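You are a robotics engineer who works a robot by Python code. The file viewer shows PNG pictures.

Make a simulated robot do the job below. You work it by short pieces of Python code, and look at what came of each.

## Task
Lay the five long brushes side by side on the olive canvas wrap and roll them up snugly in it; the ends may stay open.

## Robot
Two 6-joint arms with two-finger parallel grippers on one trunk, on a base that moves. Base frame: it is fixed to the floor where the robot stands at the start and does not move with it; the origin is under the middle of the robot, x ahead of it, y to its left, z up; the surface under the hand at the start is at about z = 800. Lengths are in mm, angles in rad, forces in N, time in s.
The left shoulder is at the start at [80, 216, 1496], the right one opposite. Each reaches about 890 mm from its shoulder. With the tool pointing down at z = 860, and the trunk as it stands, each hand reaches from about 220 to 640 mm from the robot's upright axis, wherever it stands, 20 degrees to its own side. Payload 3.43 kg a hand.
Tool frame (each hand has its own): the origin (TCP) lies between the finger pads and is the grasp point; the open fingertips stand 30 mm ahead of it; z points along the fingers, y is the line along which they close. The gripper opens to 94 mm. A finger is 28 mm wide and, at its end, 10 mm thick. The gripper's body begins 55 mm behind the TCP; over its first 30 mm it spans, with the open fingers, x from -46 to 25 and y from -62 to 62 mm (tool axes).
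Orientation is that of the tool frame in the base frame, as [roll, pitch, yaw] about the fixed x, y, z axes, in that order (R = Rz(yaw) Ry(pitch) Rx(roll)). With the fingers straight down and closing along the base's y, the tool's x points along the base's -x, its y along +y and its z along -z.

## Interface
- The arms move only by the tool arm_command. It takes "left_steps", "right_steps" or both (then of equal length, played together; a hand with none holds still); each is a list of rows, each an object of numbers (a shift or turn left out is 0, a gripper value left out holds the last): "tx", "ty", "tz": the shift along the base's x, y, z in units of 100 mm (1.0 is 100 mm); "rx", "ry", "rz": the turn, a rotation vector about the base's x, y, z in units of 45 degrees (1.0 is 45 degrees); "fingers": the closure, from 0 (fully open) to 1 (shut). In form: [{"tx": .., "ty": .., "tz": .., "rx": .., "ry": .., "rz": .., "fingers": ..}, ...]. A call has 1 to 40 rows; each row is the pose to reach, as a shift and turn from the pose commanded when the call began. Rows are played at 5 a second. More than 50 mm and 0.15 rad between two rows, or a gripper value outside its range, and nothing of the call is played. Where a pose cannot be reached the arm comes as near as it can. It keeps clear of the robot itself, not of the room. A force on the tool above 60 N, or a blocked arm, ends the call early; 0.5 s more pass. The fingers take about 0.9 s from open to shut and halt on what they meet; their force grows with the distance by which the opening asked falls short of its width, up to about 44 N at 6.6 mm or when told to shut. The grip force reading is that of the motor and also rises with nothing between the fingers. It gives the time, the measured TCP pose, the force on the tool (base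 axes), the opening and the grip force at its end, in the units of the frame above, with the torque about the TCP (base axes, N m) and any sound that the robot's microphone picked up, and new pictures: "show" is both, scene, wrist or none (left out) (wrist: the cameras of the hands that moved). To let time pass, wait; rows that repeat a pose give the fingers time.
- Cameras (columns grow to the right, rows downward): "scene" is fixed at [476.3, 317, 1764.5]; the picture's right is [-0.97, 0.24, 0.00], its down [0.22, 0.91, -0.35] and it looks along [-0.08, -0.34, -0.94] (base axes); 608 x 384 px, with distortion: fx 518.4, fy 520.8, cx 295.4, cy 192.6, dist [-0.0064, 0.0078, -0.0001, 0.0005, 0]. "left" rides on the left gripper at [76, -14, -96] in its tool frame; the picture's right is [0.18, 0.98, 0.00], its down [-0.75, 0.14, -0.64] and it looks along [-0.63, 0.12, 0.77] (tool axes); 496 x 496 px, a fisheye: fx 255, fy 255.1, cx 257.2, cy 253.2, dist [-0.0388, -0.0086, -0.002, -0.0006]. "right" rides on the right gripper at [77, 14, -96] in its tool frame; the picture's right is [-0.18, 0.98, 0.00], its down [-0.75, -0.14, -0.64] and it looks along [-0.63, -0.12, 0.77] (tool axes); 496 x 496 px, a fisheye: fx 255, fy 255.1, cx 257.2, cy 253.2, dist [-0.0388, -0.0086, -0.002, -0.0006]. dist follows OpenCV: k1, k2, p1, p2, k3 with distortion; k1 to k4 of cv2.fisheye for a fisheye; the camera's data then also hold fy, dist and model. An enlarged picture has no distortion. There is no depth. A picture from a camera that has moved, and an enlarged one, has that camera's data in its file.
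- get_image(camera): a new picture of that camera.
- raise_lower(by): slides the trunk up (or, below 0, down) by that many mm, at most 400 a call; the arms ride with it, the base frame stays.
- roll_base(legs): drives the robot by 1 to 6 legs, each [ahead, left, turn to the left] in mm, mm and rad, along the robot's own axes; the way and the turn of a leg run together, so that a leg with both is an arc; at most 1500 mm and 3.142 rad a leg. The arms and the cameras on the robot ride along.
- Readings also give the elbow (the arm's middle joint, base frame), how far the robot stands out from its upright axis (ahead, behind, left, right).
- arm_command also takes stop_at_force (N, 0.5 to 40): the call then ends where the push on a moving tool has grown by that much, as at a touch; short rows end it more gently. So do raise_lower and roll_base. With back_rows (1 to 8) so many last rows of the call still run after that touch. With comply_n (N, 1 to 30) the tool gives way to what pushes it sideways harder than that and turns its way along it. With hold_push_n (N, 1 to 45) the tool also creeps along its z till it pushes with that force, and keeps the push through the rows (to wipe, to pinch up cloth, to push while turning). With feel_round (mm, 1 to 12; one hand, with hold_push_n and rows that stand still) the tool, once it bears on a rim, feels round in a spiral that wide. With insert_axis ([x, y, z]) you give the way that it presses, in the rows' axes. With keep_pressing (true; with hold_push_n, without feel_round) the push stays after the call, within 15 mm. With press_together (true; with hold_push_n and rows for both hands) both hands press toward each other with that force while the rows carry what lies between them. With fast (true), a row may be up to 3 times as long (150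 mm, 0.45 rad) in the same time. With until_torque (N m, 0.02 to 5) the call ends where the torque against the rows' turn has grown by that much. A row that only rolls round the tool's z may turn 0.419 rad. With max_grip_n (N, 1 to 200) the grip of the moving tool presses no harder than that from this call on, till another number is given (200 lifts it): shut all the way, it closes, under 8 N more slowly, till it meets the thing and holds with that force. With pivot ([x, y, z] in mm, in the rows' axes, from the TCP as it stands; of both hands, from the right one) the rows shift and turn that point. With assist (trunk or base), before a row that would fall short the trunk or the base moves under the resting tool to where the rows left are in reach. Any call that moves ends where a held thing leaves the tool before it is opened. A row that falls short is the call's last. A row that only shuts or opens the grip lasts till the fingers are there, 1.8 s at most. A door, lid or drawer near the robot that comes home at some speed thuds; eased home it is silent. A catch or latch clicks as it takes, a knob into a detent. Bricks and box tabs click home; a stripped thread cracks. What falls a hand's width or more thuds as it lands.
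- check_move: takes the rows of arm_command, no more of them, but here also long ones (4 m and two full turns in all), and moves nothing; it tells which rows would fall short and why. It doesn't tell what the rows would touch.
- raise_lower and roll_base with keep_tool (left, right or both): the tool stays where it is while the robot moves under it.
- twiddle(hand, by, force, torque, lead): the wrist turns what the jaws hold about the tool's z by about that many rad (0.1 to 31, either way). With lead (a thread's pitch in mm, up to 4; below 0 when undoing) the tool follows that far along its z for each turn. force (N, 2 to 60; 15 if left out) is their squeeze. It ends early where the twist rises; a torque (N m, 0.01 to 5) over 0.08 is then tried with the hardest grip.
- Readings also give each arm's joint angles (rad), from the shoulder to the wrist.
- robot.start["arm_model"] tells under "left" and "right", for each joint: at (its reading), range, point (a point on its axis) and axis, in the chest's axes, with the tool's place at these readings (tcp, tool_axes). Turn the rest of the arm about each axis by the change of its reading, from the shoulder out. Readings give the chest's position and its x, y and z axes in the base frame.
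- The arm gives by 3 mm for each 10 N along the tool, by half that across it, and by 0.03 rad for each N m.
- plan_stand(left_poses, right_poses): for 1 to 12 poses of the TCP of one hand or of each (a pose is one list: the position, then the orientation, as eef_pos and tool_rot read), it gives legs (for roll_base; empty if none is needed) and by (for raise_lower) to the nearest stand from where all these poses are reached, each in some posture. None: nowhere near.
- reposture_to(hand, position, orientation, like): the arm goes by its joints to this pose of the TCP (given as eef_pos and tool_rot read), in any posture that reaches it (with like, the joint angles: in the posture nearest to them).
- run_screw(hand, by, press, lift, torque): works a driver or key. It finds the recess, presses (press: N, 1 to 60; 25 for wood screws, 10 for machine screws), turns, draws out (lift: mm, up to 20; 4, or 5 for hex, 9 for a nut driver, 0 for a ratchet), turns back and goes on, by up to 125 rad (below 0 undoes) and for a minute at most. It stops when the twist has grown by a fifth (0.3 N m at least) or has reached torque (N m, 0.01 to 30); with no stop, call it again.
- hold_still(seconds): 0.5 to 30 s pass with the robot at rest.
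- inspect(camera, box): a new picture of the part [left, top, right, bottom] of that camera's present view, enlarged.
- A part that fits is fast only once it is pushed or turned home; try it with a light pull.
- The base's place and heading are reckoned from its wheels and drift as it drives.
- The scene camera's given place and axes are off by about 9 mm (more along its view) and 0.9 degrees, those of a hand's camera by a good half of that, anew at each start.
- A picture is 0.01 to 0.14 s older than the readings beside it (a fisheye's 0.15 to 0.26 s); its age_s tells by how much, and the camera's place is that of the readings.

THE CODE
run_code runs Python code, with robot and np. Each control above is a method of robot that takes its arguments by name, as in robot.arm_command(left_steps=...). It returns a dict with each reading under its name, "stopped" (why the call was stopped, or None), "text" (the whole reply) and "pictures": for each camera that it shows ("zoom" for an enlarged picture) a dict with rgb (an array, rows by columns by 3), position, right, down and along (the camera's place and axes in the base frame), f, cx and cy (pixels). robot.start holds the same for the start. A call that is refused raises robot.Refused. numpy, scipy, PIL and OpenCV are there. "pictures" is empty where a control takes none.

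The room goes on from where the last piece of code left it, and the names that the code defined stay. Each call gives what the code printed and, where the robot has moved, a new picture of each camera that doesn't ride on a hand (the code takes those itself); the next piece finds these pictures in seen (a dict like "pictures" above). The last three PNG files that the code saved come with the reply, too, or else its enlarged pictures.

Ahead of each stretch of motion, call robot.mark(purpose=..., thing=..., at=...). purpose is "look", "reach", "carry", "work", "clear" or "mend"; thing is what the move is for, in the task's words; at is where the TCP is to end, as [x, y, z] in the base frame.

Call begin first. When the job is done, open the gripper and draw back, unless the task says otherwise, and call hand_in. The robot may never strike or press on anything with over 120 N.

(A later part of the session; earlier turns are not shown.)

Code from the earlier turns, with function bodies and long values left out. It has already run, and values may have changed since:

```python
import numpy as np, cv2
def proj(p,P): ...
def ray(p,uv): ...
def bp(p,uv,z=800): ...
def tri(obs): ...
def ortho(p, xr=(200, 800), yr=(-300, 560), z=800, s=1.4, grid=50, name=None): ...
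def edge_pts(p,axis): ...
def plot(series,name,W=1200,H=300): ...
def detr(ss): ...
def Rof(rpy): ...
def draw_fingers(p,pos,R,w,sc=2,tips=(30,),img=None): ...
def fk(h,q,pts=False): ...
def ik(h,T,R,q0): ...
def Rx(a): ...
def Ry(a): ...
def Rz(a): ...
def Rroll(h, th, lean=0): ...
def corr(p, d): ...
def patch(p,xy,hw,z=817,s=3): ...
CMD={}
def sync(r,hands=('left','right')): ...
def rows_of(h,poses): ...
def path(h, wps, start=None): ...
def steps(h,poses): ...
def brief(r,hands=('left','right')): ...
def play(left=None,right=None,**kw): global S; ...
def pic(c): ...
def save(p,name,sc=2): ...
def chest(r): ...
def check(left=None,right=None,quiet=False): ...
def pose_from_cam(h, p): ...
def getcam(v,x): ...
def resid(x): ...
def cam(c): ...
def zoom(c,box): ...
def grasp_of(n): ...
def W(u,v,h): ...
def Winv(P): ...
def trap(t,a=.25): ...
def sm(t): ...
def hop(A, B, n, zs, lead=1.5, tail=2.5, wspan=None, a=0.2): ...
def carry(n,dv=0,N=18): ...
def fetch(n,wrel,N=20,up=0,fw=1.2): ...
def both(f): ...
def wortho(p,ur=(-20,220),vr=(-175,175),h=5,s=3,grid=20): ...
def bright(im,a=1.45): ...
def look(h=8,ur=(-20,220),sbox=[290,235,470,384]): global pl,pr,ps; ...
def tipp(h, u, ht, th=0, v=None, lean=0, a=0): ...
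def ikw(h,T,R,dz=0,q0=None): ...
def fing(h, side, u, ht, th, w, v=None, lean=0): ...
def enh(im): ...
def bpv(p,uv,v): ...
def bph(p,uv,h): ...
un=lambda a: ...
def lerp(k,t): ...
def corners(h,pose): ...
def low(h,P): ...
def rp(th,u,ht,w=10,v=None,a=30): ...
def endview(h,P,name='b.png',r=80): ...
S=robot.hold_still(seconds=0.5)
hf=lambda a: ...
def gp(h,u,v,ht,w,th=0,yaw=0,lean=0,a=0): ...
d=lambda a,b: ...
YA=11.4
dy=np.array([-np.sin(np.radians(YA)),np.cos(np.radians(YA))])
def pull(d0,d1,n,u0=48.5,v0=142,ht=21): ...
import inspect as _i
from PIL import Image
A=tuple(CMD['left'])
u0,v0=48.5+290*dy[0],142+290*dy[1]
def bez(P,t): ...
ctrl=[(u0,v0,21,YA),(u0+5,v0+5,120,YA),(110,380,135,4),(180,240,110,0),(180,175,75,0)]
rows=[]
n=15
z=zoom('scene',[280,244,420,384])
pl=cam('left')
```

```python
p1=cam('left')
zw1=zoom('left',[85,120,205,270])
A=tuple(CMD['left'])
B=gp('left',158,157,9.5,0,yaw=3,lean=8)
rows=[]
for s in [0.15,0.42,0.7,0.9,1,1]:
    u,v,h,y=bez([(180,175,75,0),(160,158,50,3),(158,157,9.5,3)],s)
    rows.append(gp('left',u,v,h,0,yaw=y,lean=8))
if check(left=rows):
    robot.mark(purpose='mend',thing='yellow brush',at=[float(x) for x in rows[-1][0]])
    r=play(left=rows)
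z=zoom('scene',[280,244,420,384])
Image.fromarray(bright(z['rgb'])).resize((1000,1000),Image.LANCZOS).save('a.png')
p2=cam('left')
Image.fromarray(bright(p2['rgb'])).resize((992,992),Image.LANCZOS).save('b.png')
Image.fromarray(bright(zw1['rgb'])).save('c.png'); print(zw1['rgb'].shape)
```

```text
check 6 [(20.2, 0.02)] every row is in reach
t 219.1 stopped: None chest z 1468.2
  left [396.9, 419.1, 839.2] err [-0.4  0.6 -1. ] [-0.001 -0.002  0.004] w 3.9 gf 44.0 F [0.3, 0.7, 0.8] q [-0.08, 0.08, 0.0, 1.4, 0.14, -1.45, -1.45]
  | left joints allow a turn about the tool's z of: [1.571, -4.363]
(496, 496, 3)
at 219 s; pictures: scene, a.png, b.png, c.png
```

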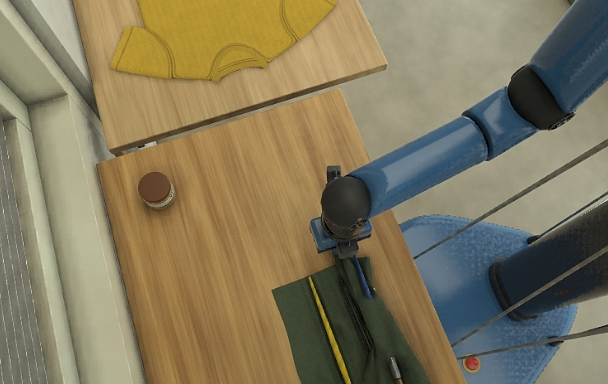

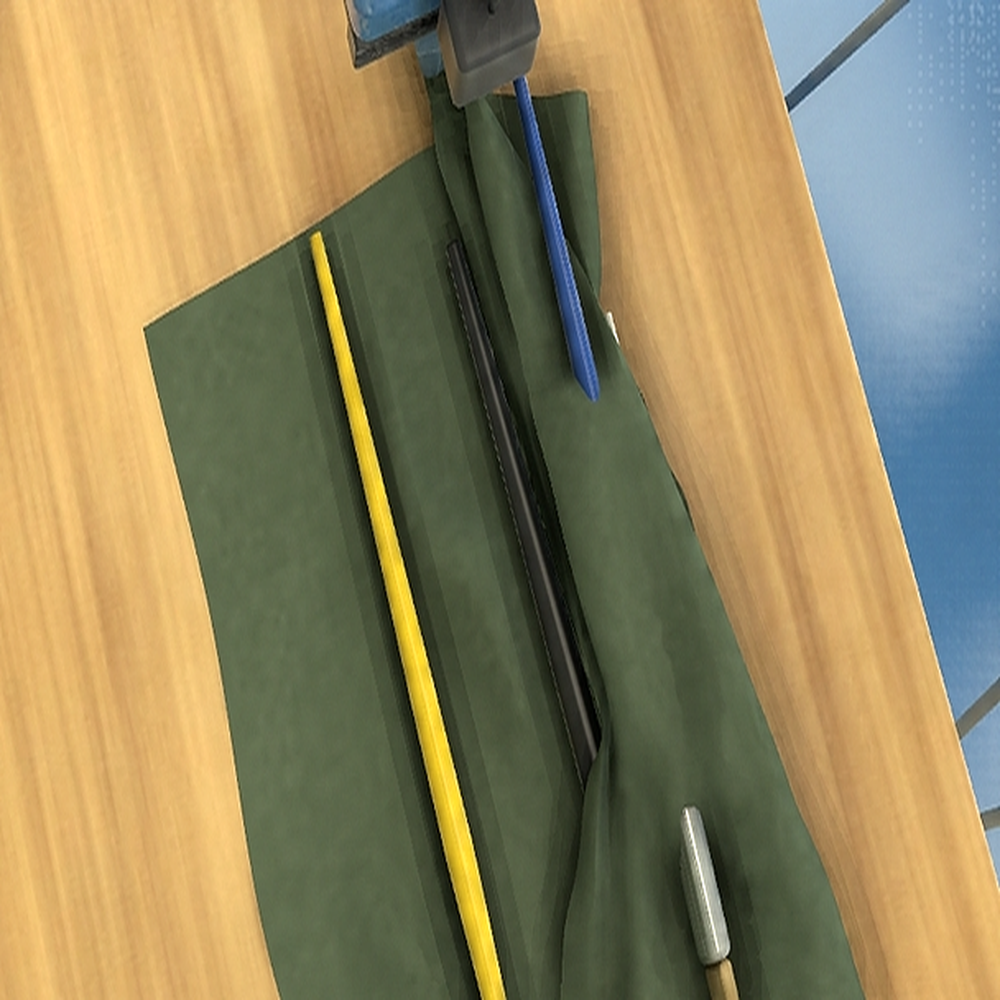

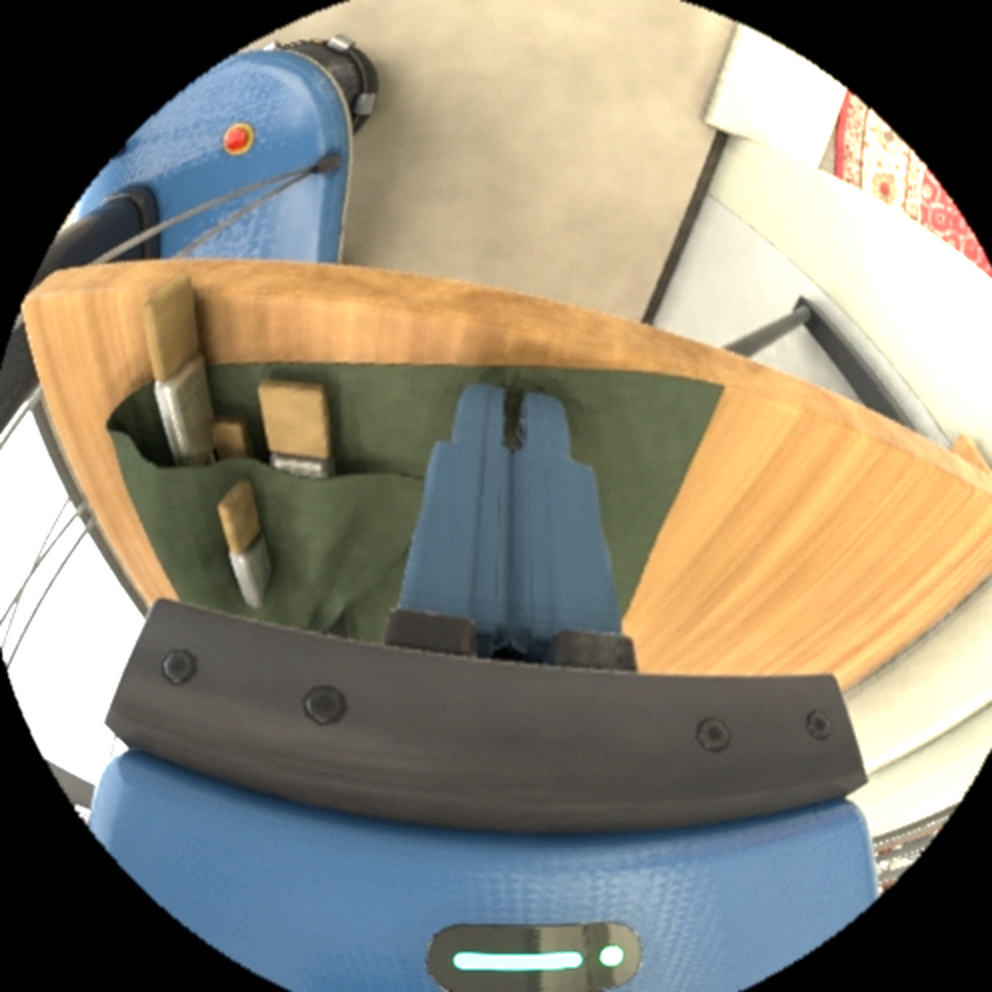

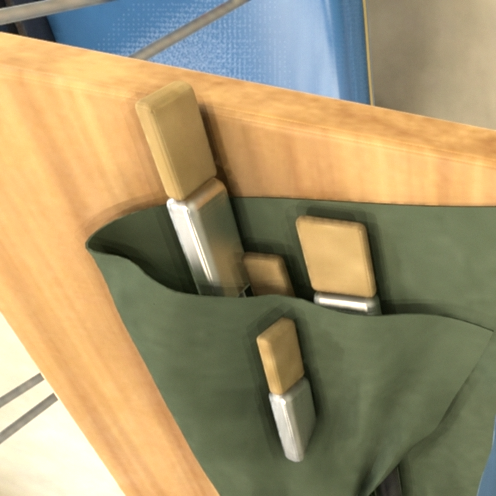

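```python
zw2=zoom('left',[55,125,185,315])
Image.fromarray(bright(zw2['rgb'])).resize((992,992),Image.LANCZOS).save('c.png')
Image.fromarray(bright(zw1['rgb'])).resize((992,992),Image.LANCZOS).save('b.png')
Image.fromarray(wortho(z,ur=(-20,280),vr=(-175,175),h=8,s=3,grid=20)).save('a.png')
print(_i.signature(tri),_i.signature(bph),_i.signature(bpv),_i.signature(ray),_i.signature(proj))
```

```text
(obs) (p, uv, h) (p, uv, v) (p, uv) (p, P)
at 219 s; pictures: c.png, b.png, a.png
```

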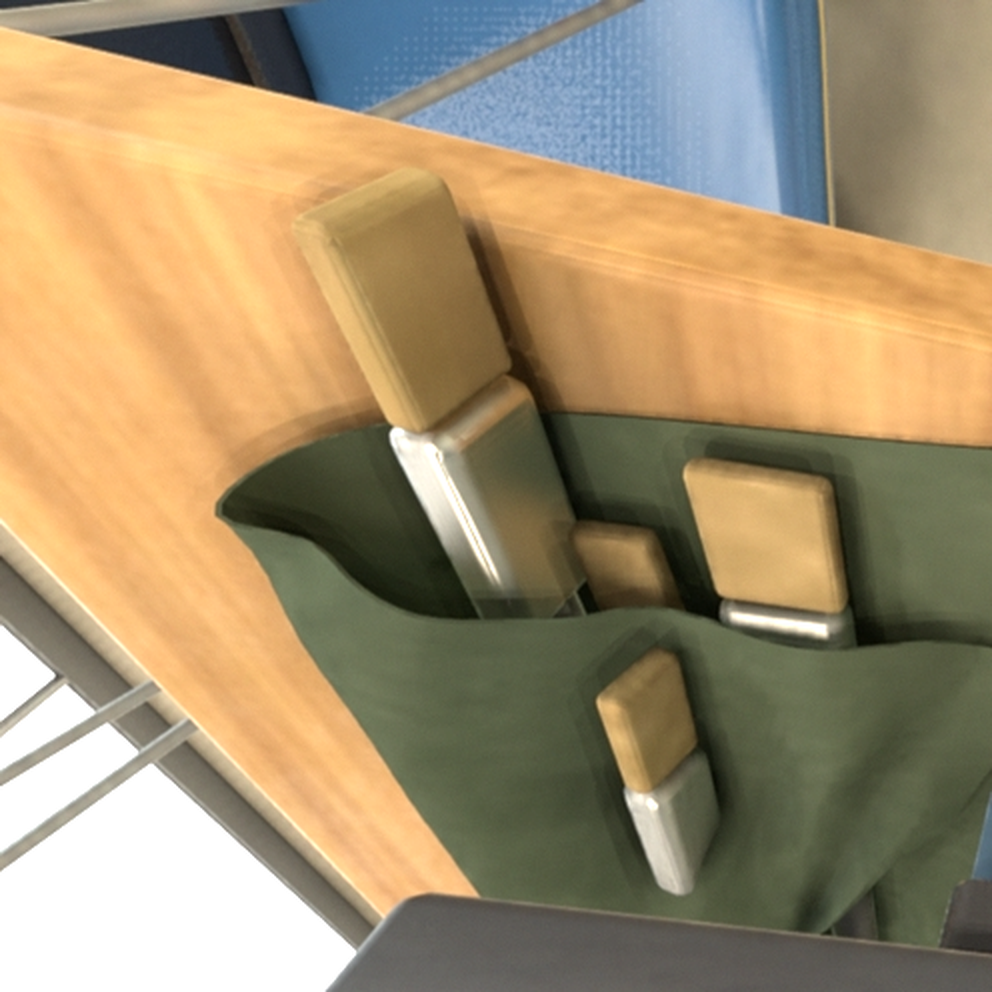

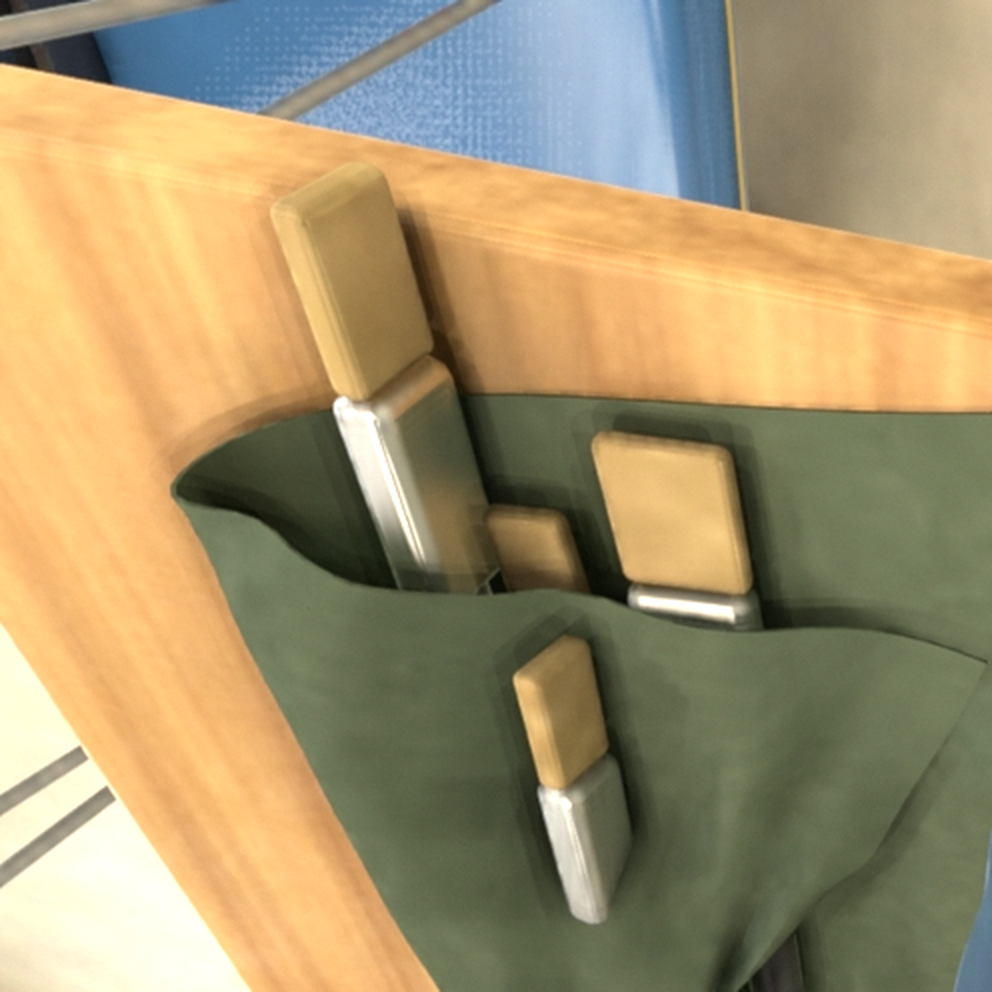

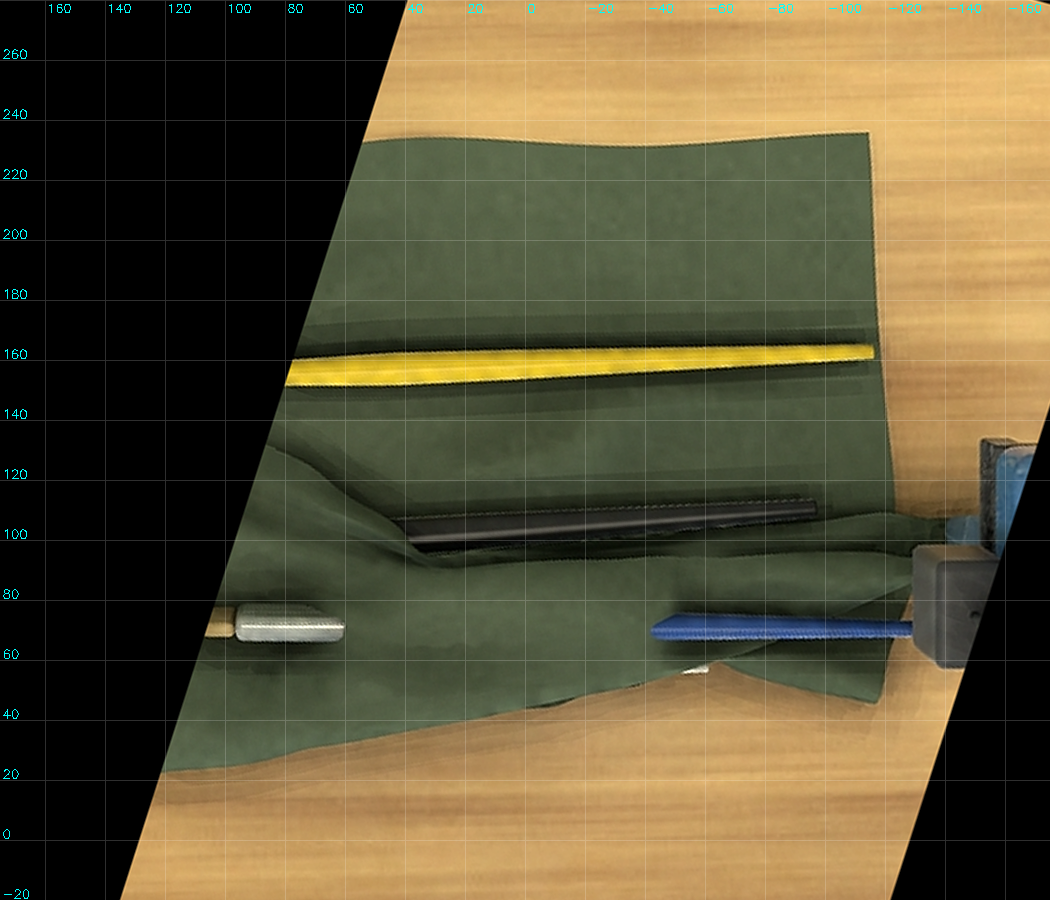

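```python
def t2(a,b,pa=None,pb=None):
    pa=pa or zw1; pb=pb or zw2
    o=tri([(pa,(a[0]/2,a[1]/2)),(pb,(b[0]/2,b[1]/2))])
    return o
for nm,a,b in [('white end top',(287,213),(313,224)),('white end bot',(372,168),(428,172)),('white junc top',(352,398),(415,432)),('white junc bot',(432,355),(510,372)),
               ('blue end top',(526,682),(609,701)),('blue end bot',(580,638),(668,652)),('blue junc top',(553,788),(640,793)),('blue ferr end',(590,920),(677,892)),
               ('black end near',(597,438),(688,463)),('black end far',(727,450),(830,479)),('red end near',(490,508),(578,523)),('red end far',(563,513),(650,529)),('fold end',(175,490),(219,510))]:
    o=t2(a,b)
    print(nm, np.round(Winv(o[0] if isinstance(o,tuple) else o),1), o[1] if isinstance(o,tuple) else '')
```

```text
white end top [ 61.3 191.7  25.9] [np.float64(0.2037741396615869), np.float64(0.2037741396615324)]
white end bot [ 67.4 195.   16.2] [np.float64(0.1969849543349747), np.float64(0.1969849543349952)]
white junc top [ 61.5 168.   25.3] [np.float64(0.01180602223660976), np.float64(0.011806022236750624)]
white junc bot [ 64.6 168.    9.7] [np.float64(0.381736658010464), np.float64(0.3817366580104083)]
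blue end top [ 75.  123.8  27.1] [np.float64(0.632869393947085), np.float64(0.6328693939470394)]
blue end bot [ 80.5 126.9  17.7] [np.float64(0.6345397446688661), np.float64(0.6345397446688119)]
blue junc top [ 76.4 102.6  29.8] [np.float64(0.46396100283218883), np.float64(0.46396100283210184)]
blue ferr end [76.3 65.9 29.1] [np.float64(0.4996484516946336), np.float64(0.4996484516945844)]
black end near [ 86.  160.3  10.6] [np.float64(0.6695096252742053), np.float64(0.6695096252742702)]
black end far [104.  159.7   6.4] [np.float64(0.49898419016192036), np.float64(0.4989841901619365)]
red end near [ 67.  143.5   9.5] [np.float64(0.3775767055114681), np.float64(0.3775767055114507)]
red end far [ 77.7 144.8   9.1] [np.float64(0.7737061490222786), np.float64(0.7737061490223155)]
fold end [ 30.4 146.8  23.9] [np.float64(0.1911241085528172), np.float64(0.191124108552725)]
at 219 s; pictures: none, as the robot has not moved
```

```python
r1=[gp('left',159,165,9.5,0,yaw=3,lean=8),gp('left',161,177,9,0,yaw=3,lean=8),gp('left',161,177,9,26,yaw=3,lean=8),gp('left',161,177,9,26,yaw=3,lean=8)]
ctrl=[(161,177,9,3,8),(161,180,75,3,8),(80,150,95,0,6),(77,112,56,0,4)]
r2=[]
n=7
for i in range(1,n+1):
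    t=i/n; s=0.4*t+0.6*(3*t*t-2*t**3)
    u,v,h,y,l=bez(ctrl,s)
    r2.append(gp('left',u,v,h,26,yaw=y,lean=l))
rows=r1+r2+[r2[-1]]
if check(left=rows):
    robot.mark(purpose='mend',thing='blue brush',at=[float(x) for x in rows[-1][0]])
    r=play(left=rows)
z=zoom('scene',[280,244,420,384])
Image.fromarray(wortho(z,ur=(-20,280),vr=(-175,175),h=8,s=3,grid=20)).save('a.png')
p2=cam('left')
Image.fromarray(bright(p2['rgb'])).resize((992,992),Image.LANCZOS).save('b.png')
zb=zoom('left',[180,120,340,320])
Image.fromarray(bright(zb['rgb'])).resize((992,992),Image.LANCZOS).save('c.png')
```

```text
check 12 [(27.9, 0.02)] every row is in reach
t 222.4 stopped: None chest z 1468.2
  left [319.8, 366.1, 886.5] err [-0.4  0.6 -0.4] [0.    0.005 0.001] w 25.6 gf 0.0 F [0.5, -0.3, 0.2] q [-0.3, -0.13, 0.0, 1.77, 0.07, -1.63, -1.26]
  | left joints allow a turn about the tool's z of: [1.745, -4.189]
at 224 s; pictures: scene, a.png, b.png, c.png
```

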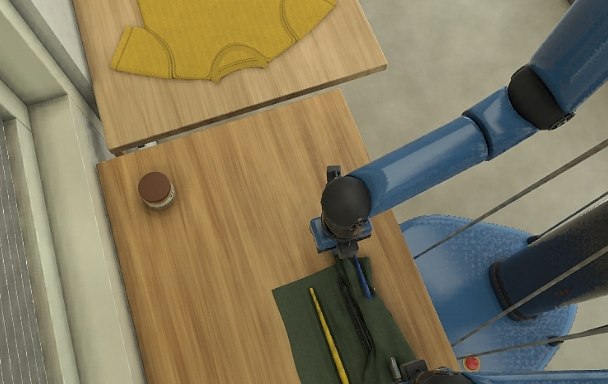

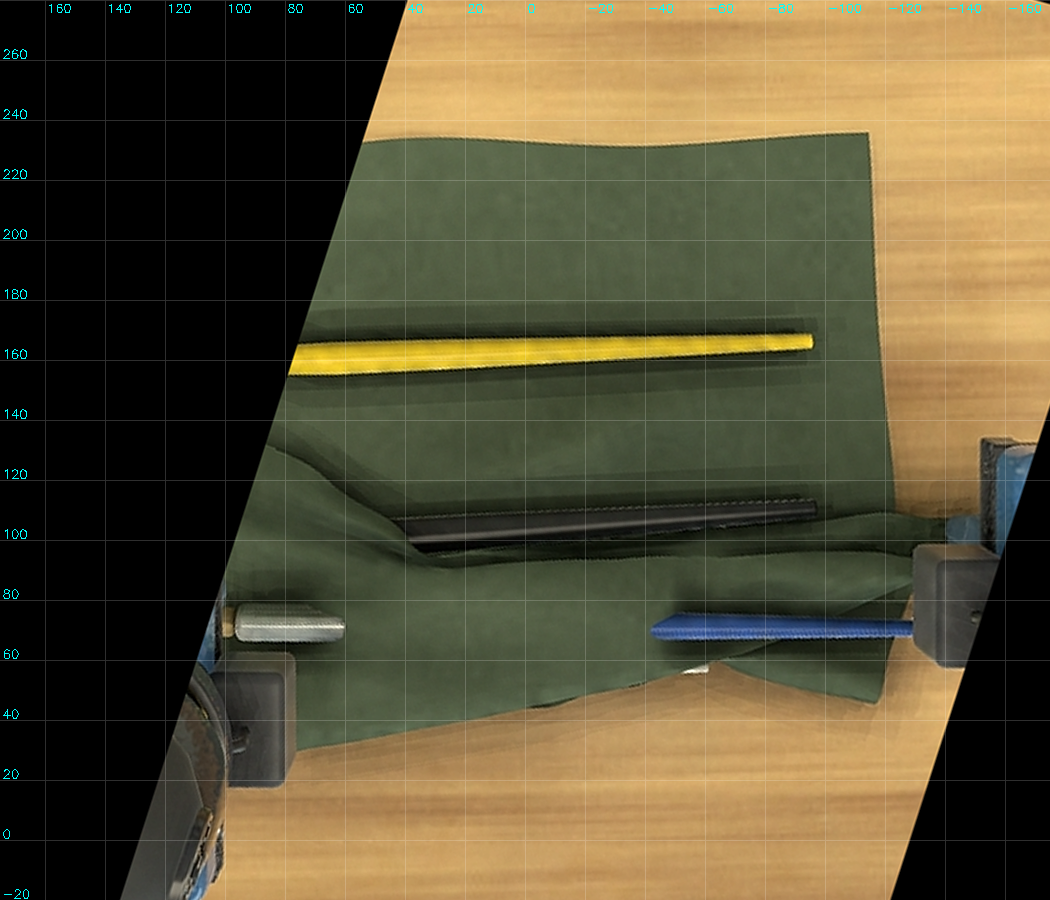

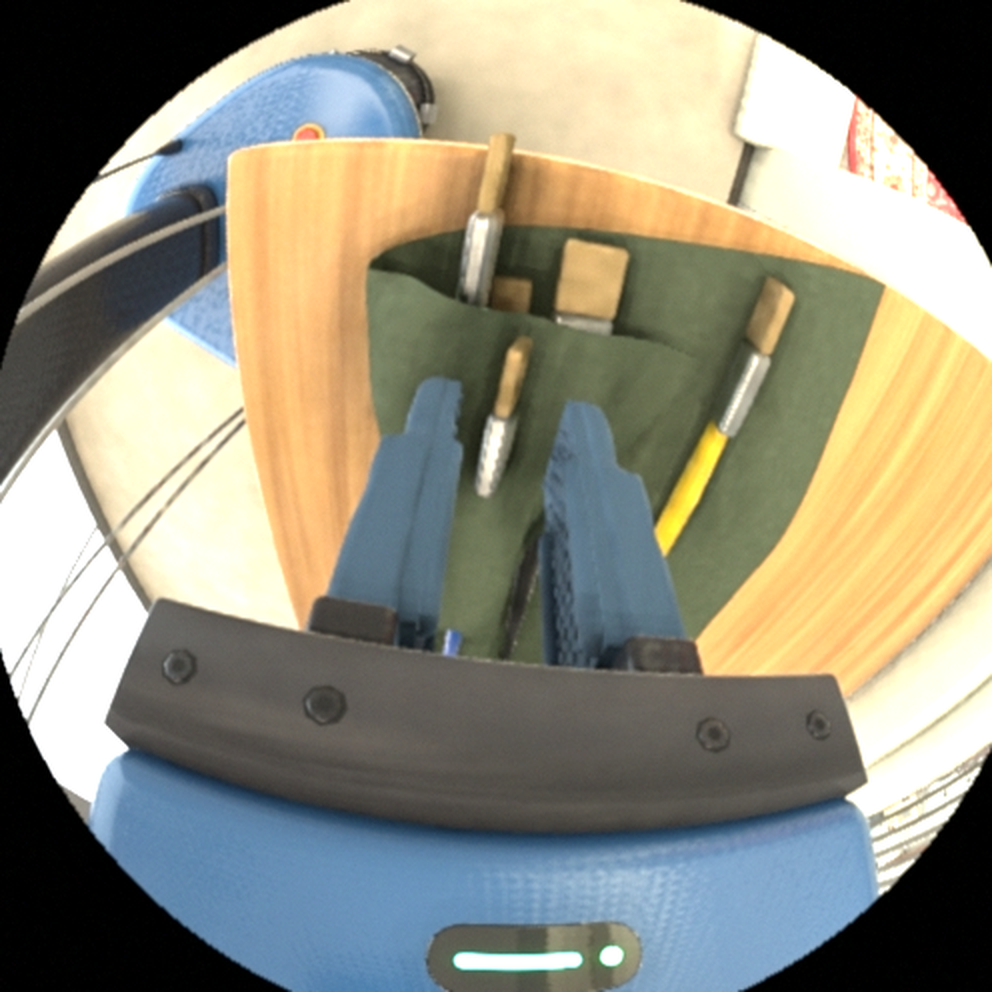

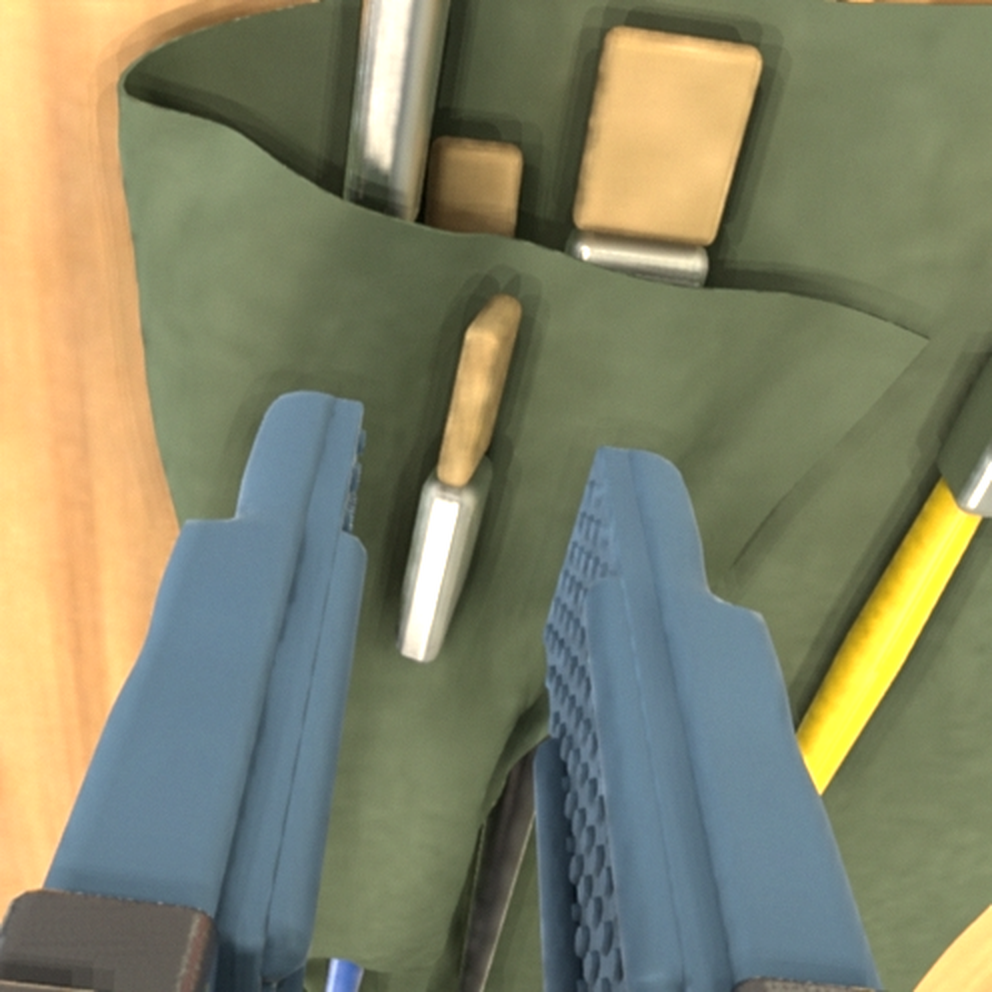

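```python
for nm,a,b in [('blue end top',(526,682),(484,335)),('blue junc top',(553,788),(455,482)),('blue ferr end',(590,920),(417,660))]:
    o=tri([(zw1,(a[0]/2,a[1]/2)),(zb,(b[0]/2,b[1]/2))]); print(nm,np.round(Winv(o[0]),1),np.round(o[1],1))
rows=[gp('left',77,103,42,22,lean=4),gp('left',77,98,30,20,lean=4),gp('left',77,97,23.5,20,lean=4),gp('left',77,97,22,20,lean=4)]
if check(left=rows):
    robot.mark(purpose='mend',thing='blue brush',at=[float(x) for x in rows[-1][0]])
    r=play(left=rows,stop_at_force=2)
zb2=zoom('left',[180,140,340,340])
Image.fromarray(bright(zb2['rgb'])).resize((992,992),Image.LANCZOS).save('c.png')
```

```text
blue end top [ 74.9 122.1  25.7] [0.4 0.4]
blue junc top [75.1 98.4 26.4] [0.5 0.5]
blue ferr end [75.1 60.6 26. ] [0.8 0.8]
check 4 [(16.6, 0.0)] every row is in reach
t 225.7 stopped: None chest z 1468.2
  left [320.2, 351.7, 852.2] err [-1.2  1.1 -0.7] [-0.     0.003  0.002] w 19.9 gf 0.0 F [0.2, -0.4, -0.4] q [-0.35, -0.1, 0.0, 1.64, 0.07, -1.52, -1.23]
  | left joints allow a turn about the tool's z of: [1.745, -4.189]
at 226 s; pictures: scene, c.png
```

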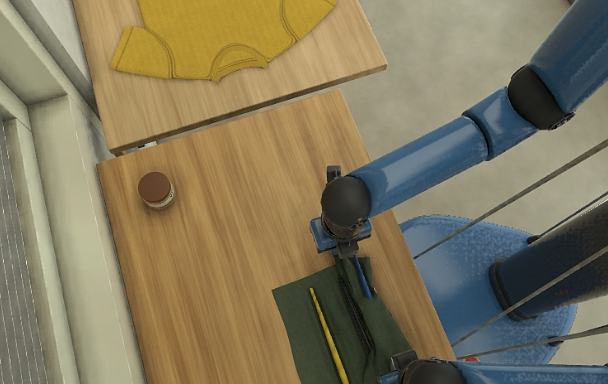

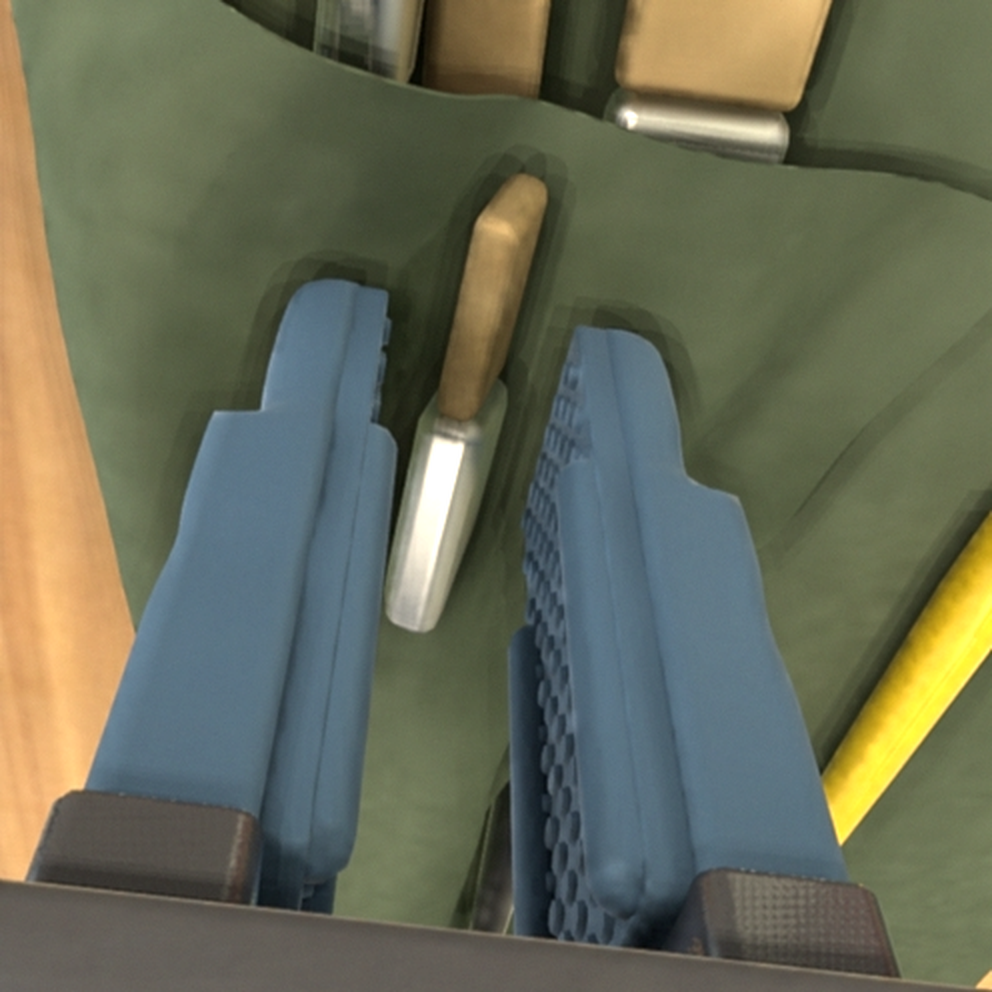

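```python
rows=[gp('left',77,92,21,20,lean=4),gp('left',77,90,19,20,lean=4),gp('left',77,90,18,20,lean=4),gp('left',77,90,17,20,lean=4)]
r=play(left=rows,stop_at_force=1.5)
print(Winv(np.array(S['left_eef_pos'])), CMD['left'][0])
zb2=zoom('left',[180,140,340,340])
Image.fromarray(bright(zb2['rgb'])).resize((992,992),Image.LANCZOS).save('c.png')
```

```text
t 229.8 stopped: None chest z 1468.2
  left [321.7, 344.2, 848.1] err [-0.2  0.6  0.2] [-0.     0.002  0.002] w 19.9 gf 0.0 F [0.0, 0.7, 0.6] q [-0.37, -0.09, 0.0, 1.62, 0.07, -1.5, -1.21]
  | left joints allow a turn about the tool's z of: [1.745, -4.189]
[76.86671478 92.69756285 47.1       ] [321.87826232 343.60682754 847.92692151]
at 230 s; pictures: scene, c.png
```

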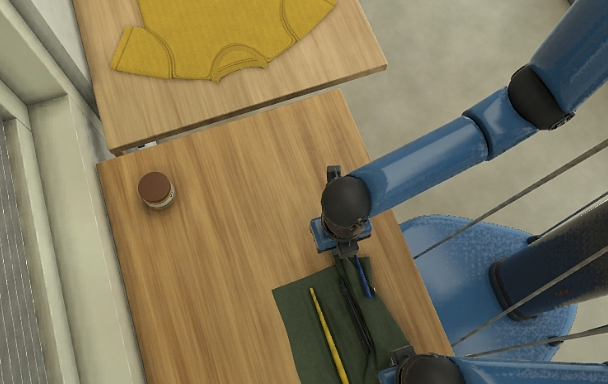

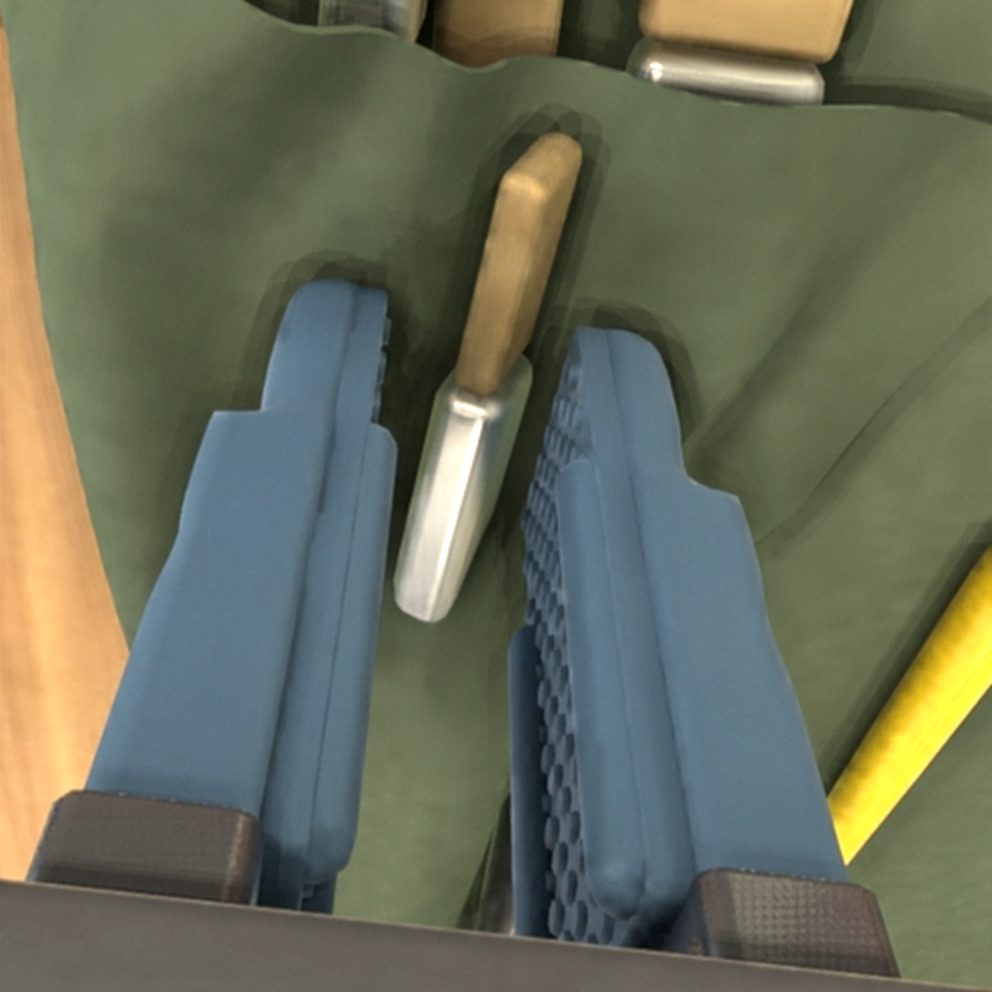

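```python
rows=[gp('left',77.5,90,18,12,lean=4),gp('left',77.5,90,18.2,0,lean=4),gp('left',77.5,90,18.2,0,lean=4),gp('left',77.5,90,18.2,0,lean=4),
      gp('left',80,93,24,0,yaw=0.5,lean=3),gp('left',84,100,30,0,yaw=1,lean=2),gp('left',86,108,32,0,yaw=1.5,lean=2),gp('left',86,108,32,0,yaw=1.5,lean=2)]
if check(left=rows):
    robot.mark(purpose='mend',thing='blue brush',at=[float(x) for x in rows[-1][0]])
    r=play(left=rows)
print(S['right_wrist_force'])
z=zoom('scene',[300,244,440,384])
Image.fromarray(bright(z['rgb'])).resize((1000,1000),Image.LANCZOS).save('a.png')
p2=cam('left')
Image.fromarray(bright(p2['rgb'])).resize((992,992),Image.LANCZOS).save('b.png')
```

```text
check 8 [(9.7, 0.02)] every row is in reach
t 232.5 stopped: None chest z 1468.2
  left [329.5, 362.3, 861.8] err [-0.1  1.1 -1.2] [ 0.003 -0.003  0.003] w 7.5 gf 43.7 F [-0.2, -1.4, -0.6] q [-0.33, -0.09, 0.0, 1.66, 0.03, -1.56, -1.21]
  | left joints allow a turn about the tool's z of: [1.745, -4.189]
[-0.9, 1.7, 1.5]
at 233 s; pictures: scene, a.png, b.png
```

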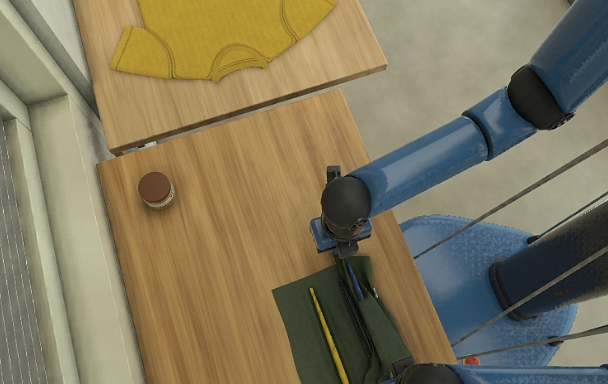

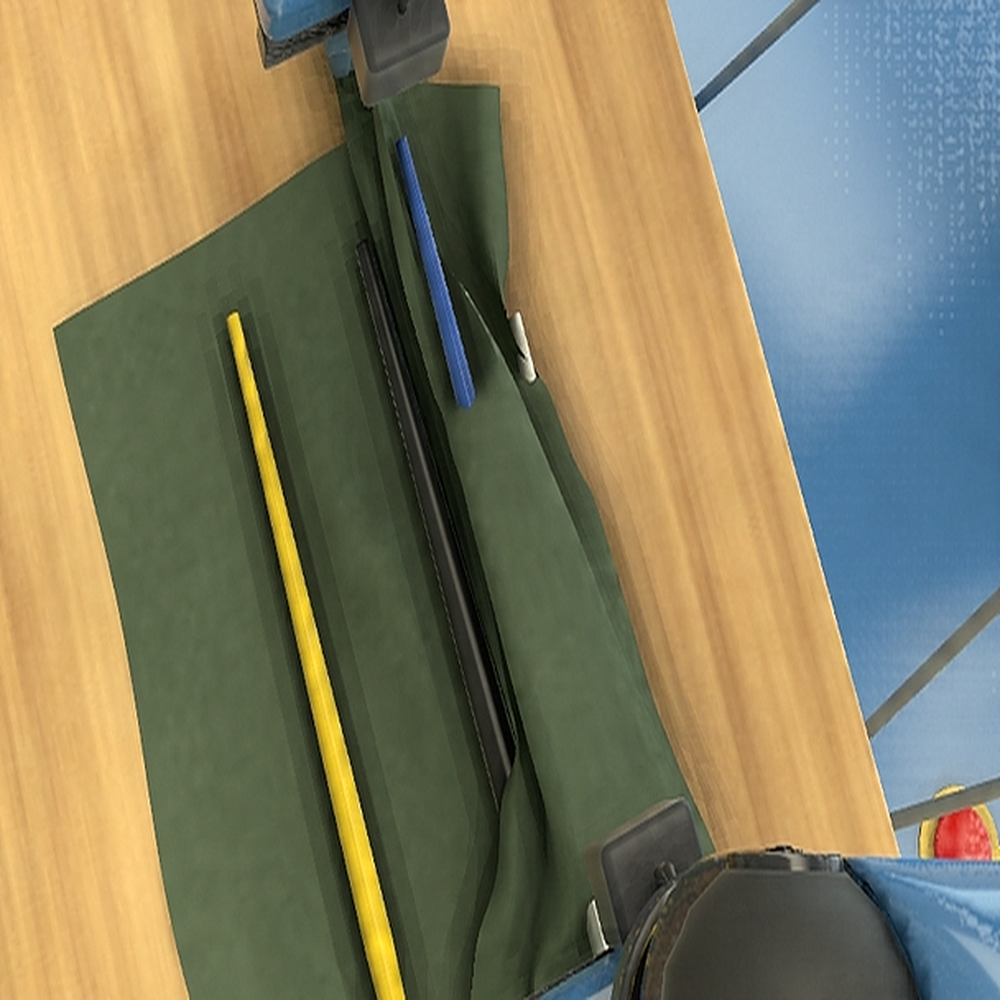

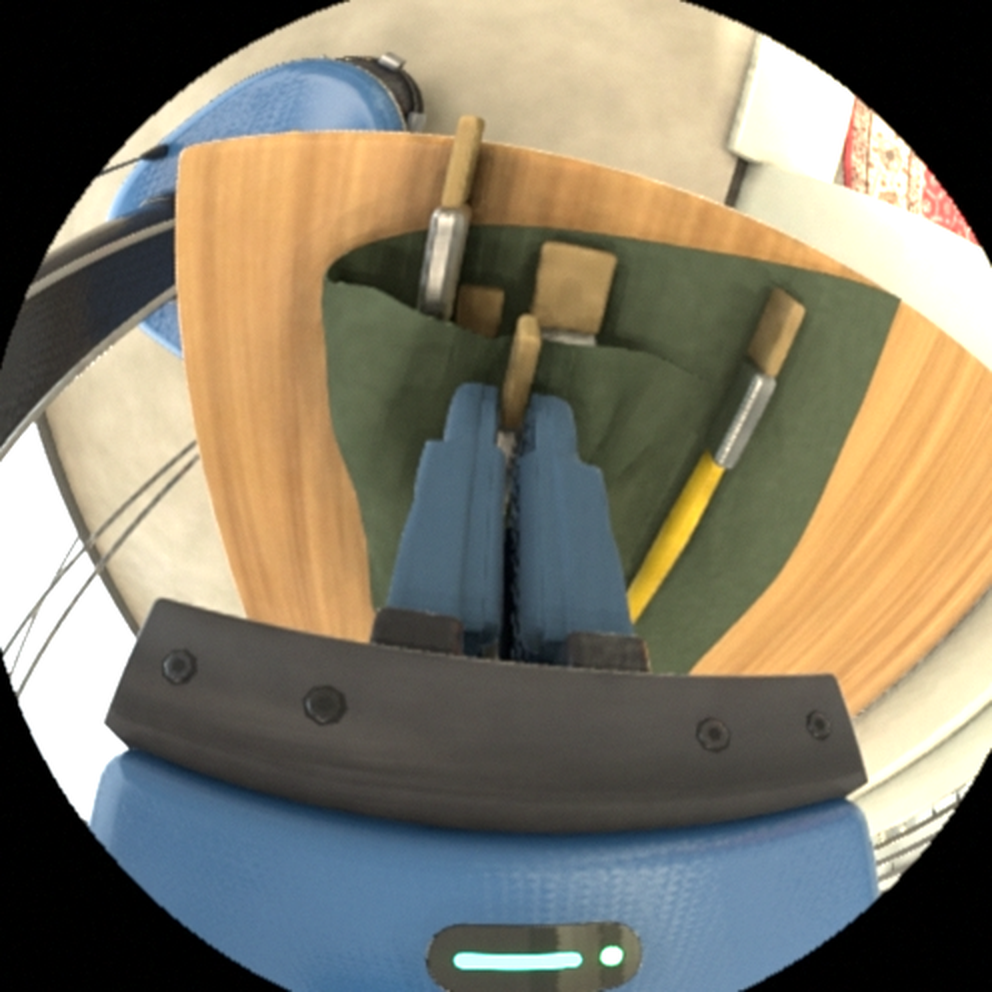

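```python
rows=[gp('left',86-0.02*(v-108),v,32,0,yaw=1.5,lean=2) for v in np.linspace(108,218,12)[1:]]
if check(left=rows):
    robot.mark(purpose='mend',thing='blue brush',at=[float(x) for x in rows[-1][0]])
    r=play(left=rows,stop_at_force=10)
print(S['right_wrist_force'])
z=zoom('scene',[300,244,440,384])
Image.fromarray(bright(z['rgb'])).resize((1000,1000),Image.LANCZOS).save('a.png')
p2=cam('left')
Image.fromarray(bright(p2['rgb'])).resize((992,992),Image.LANCZOS).save('b.png')
```

```text
check 11 [(10.0, 0.0)] every row is in reach
t 234.8 stopped: stopped in row 4 (left hand): the force on the tool changed by as much as was asked; the commanded pose now lies on the row's line, as far along as the tool got chest z 1468.2
  left [326.2, 385.4, 881.0] err [  7.1 -85.3  18. ] [-0.017 -0.005 -0.001] w 7.5 gf 44.1 F [-0.3, -4.8, -0.6] q [-0.25, -0.12, 0.0, 1.74, 0.05, -1.61, -1.3]
  | left joints allow a turn about the tool's z of: [1.571, -4.189]
  | stopped in row 4 (left hand): the force on the tool changed by as much as was asked; the commanded pose now lies on the row's line, as far along as the tool got
[-0.6, 5.7, 0.3]
at 235 s; pictures: scene, a.png, b.png
```

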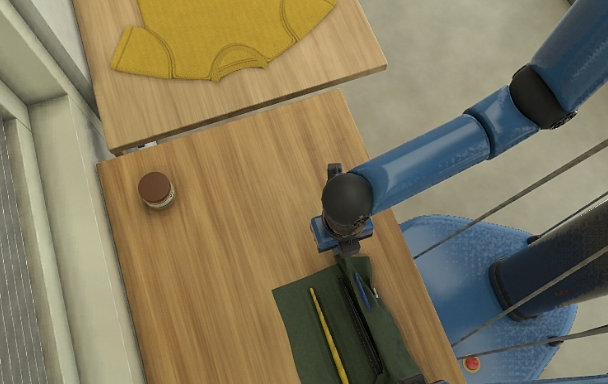

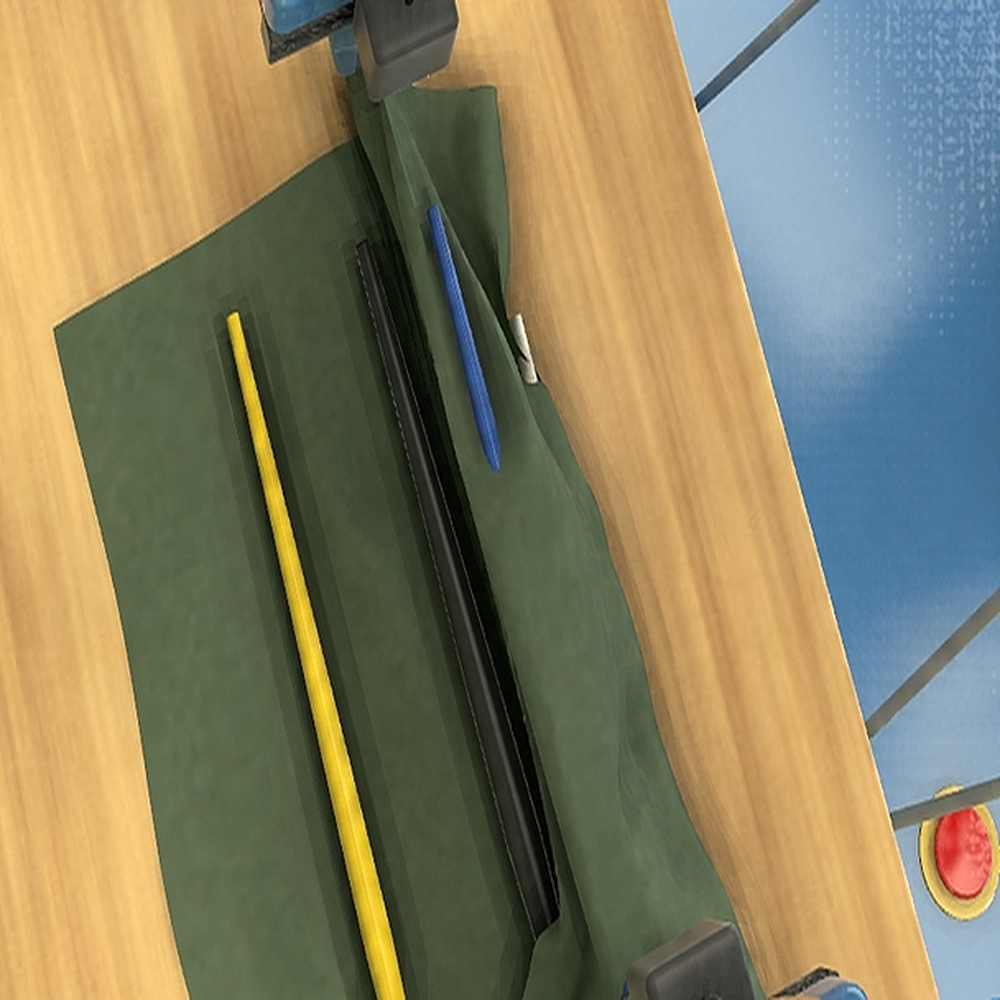

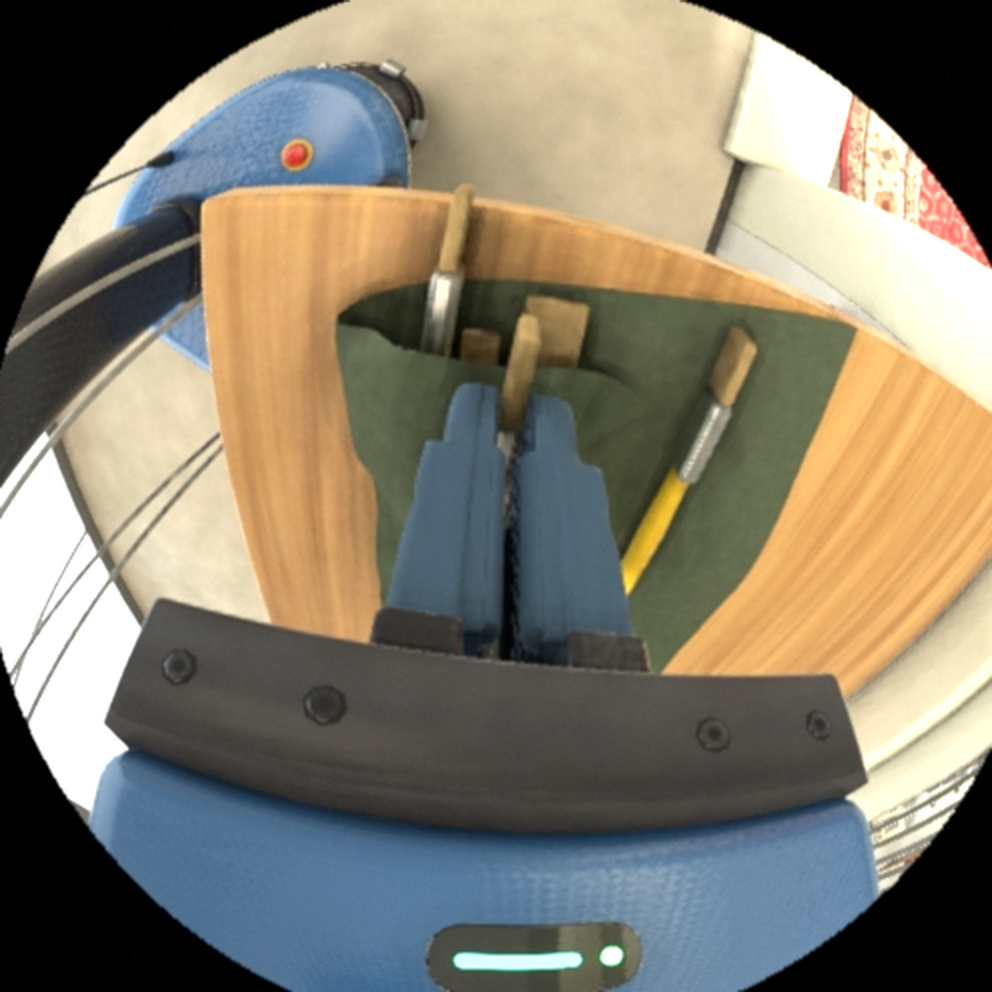

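```python
print(S['text']); print(CMD['left'][0],CMD['right'][0])
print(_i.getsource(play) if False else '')
import dis
print(Winv(np.array(S['left_eef_pos'])),Winv(np.array(S['right_eef_pos'])))
```

```text
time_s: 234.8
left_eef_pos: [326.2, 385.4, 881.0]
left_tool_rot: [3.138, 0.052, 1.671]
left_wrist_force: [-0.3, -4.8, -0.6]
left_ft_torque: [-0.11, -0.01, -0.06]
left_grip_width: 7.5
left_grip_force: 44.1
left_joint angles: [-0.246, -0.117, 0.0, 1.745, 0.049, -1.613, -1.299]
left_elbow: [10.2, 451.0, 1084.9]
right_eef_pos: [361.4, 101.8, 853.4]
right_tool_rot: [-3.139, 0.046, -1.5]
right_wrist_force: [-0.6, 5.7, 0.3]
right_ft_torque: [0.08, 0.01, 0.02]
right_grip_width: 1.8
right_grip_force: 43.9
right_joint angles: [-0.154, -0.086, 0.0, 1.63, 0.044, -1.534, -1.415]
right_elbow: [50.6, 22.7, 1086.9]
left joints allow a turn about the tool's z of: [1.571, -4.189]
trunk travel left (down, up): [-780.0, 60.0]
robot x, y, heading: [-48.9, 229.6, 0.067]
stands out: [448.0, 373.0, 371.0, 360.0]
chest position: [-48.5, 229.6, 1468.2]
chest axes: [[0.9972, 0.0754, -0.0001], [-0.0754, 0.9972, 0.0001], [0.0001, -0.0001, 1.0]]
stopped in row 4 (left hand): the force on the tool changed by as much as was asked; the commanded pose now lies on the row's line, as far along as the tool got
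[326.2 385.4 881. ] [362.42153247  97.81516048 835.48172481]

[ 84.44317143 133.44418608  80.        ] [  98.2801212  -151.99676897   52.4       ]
at 235 s; pictures: none, as the robot has not moved
```

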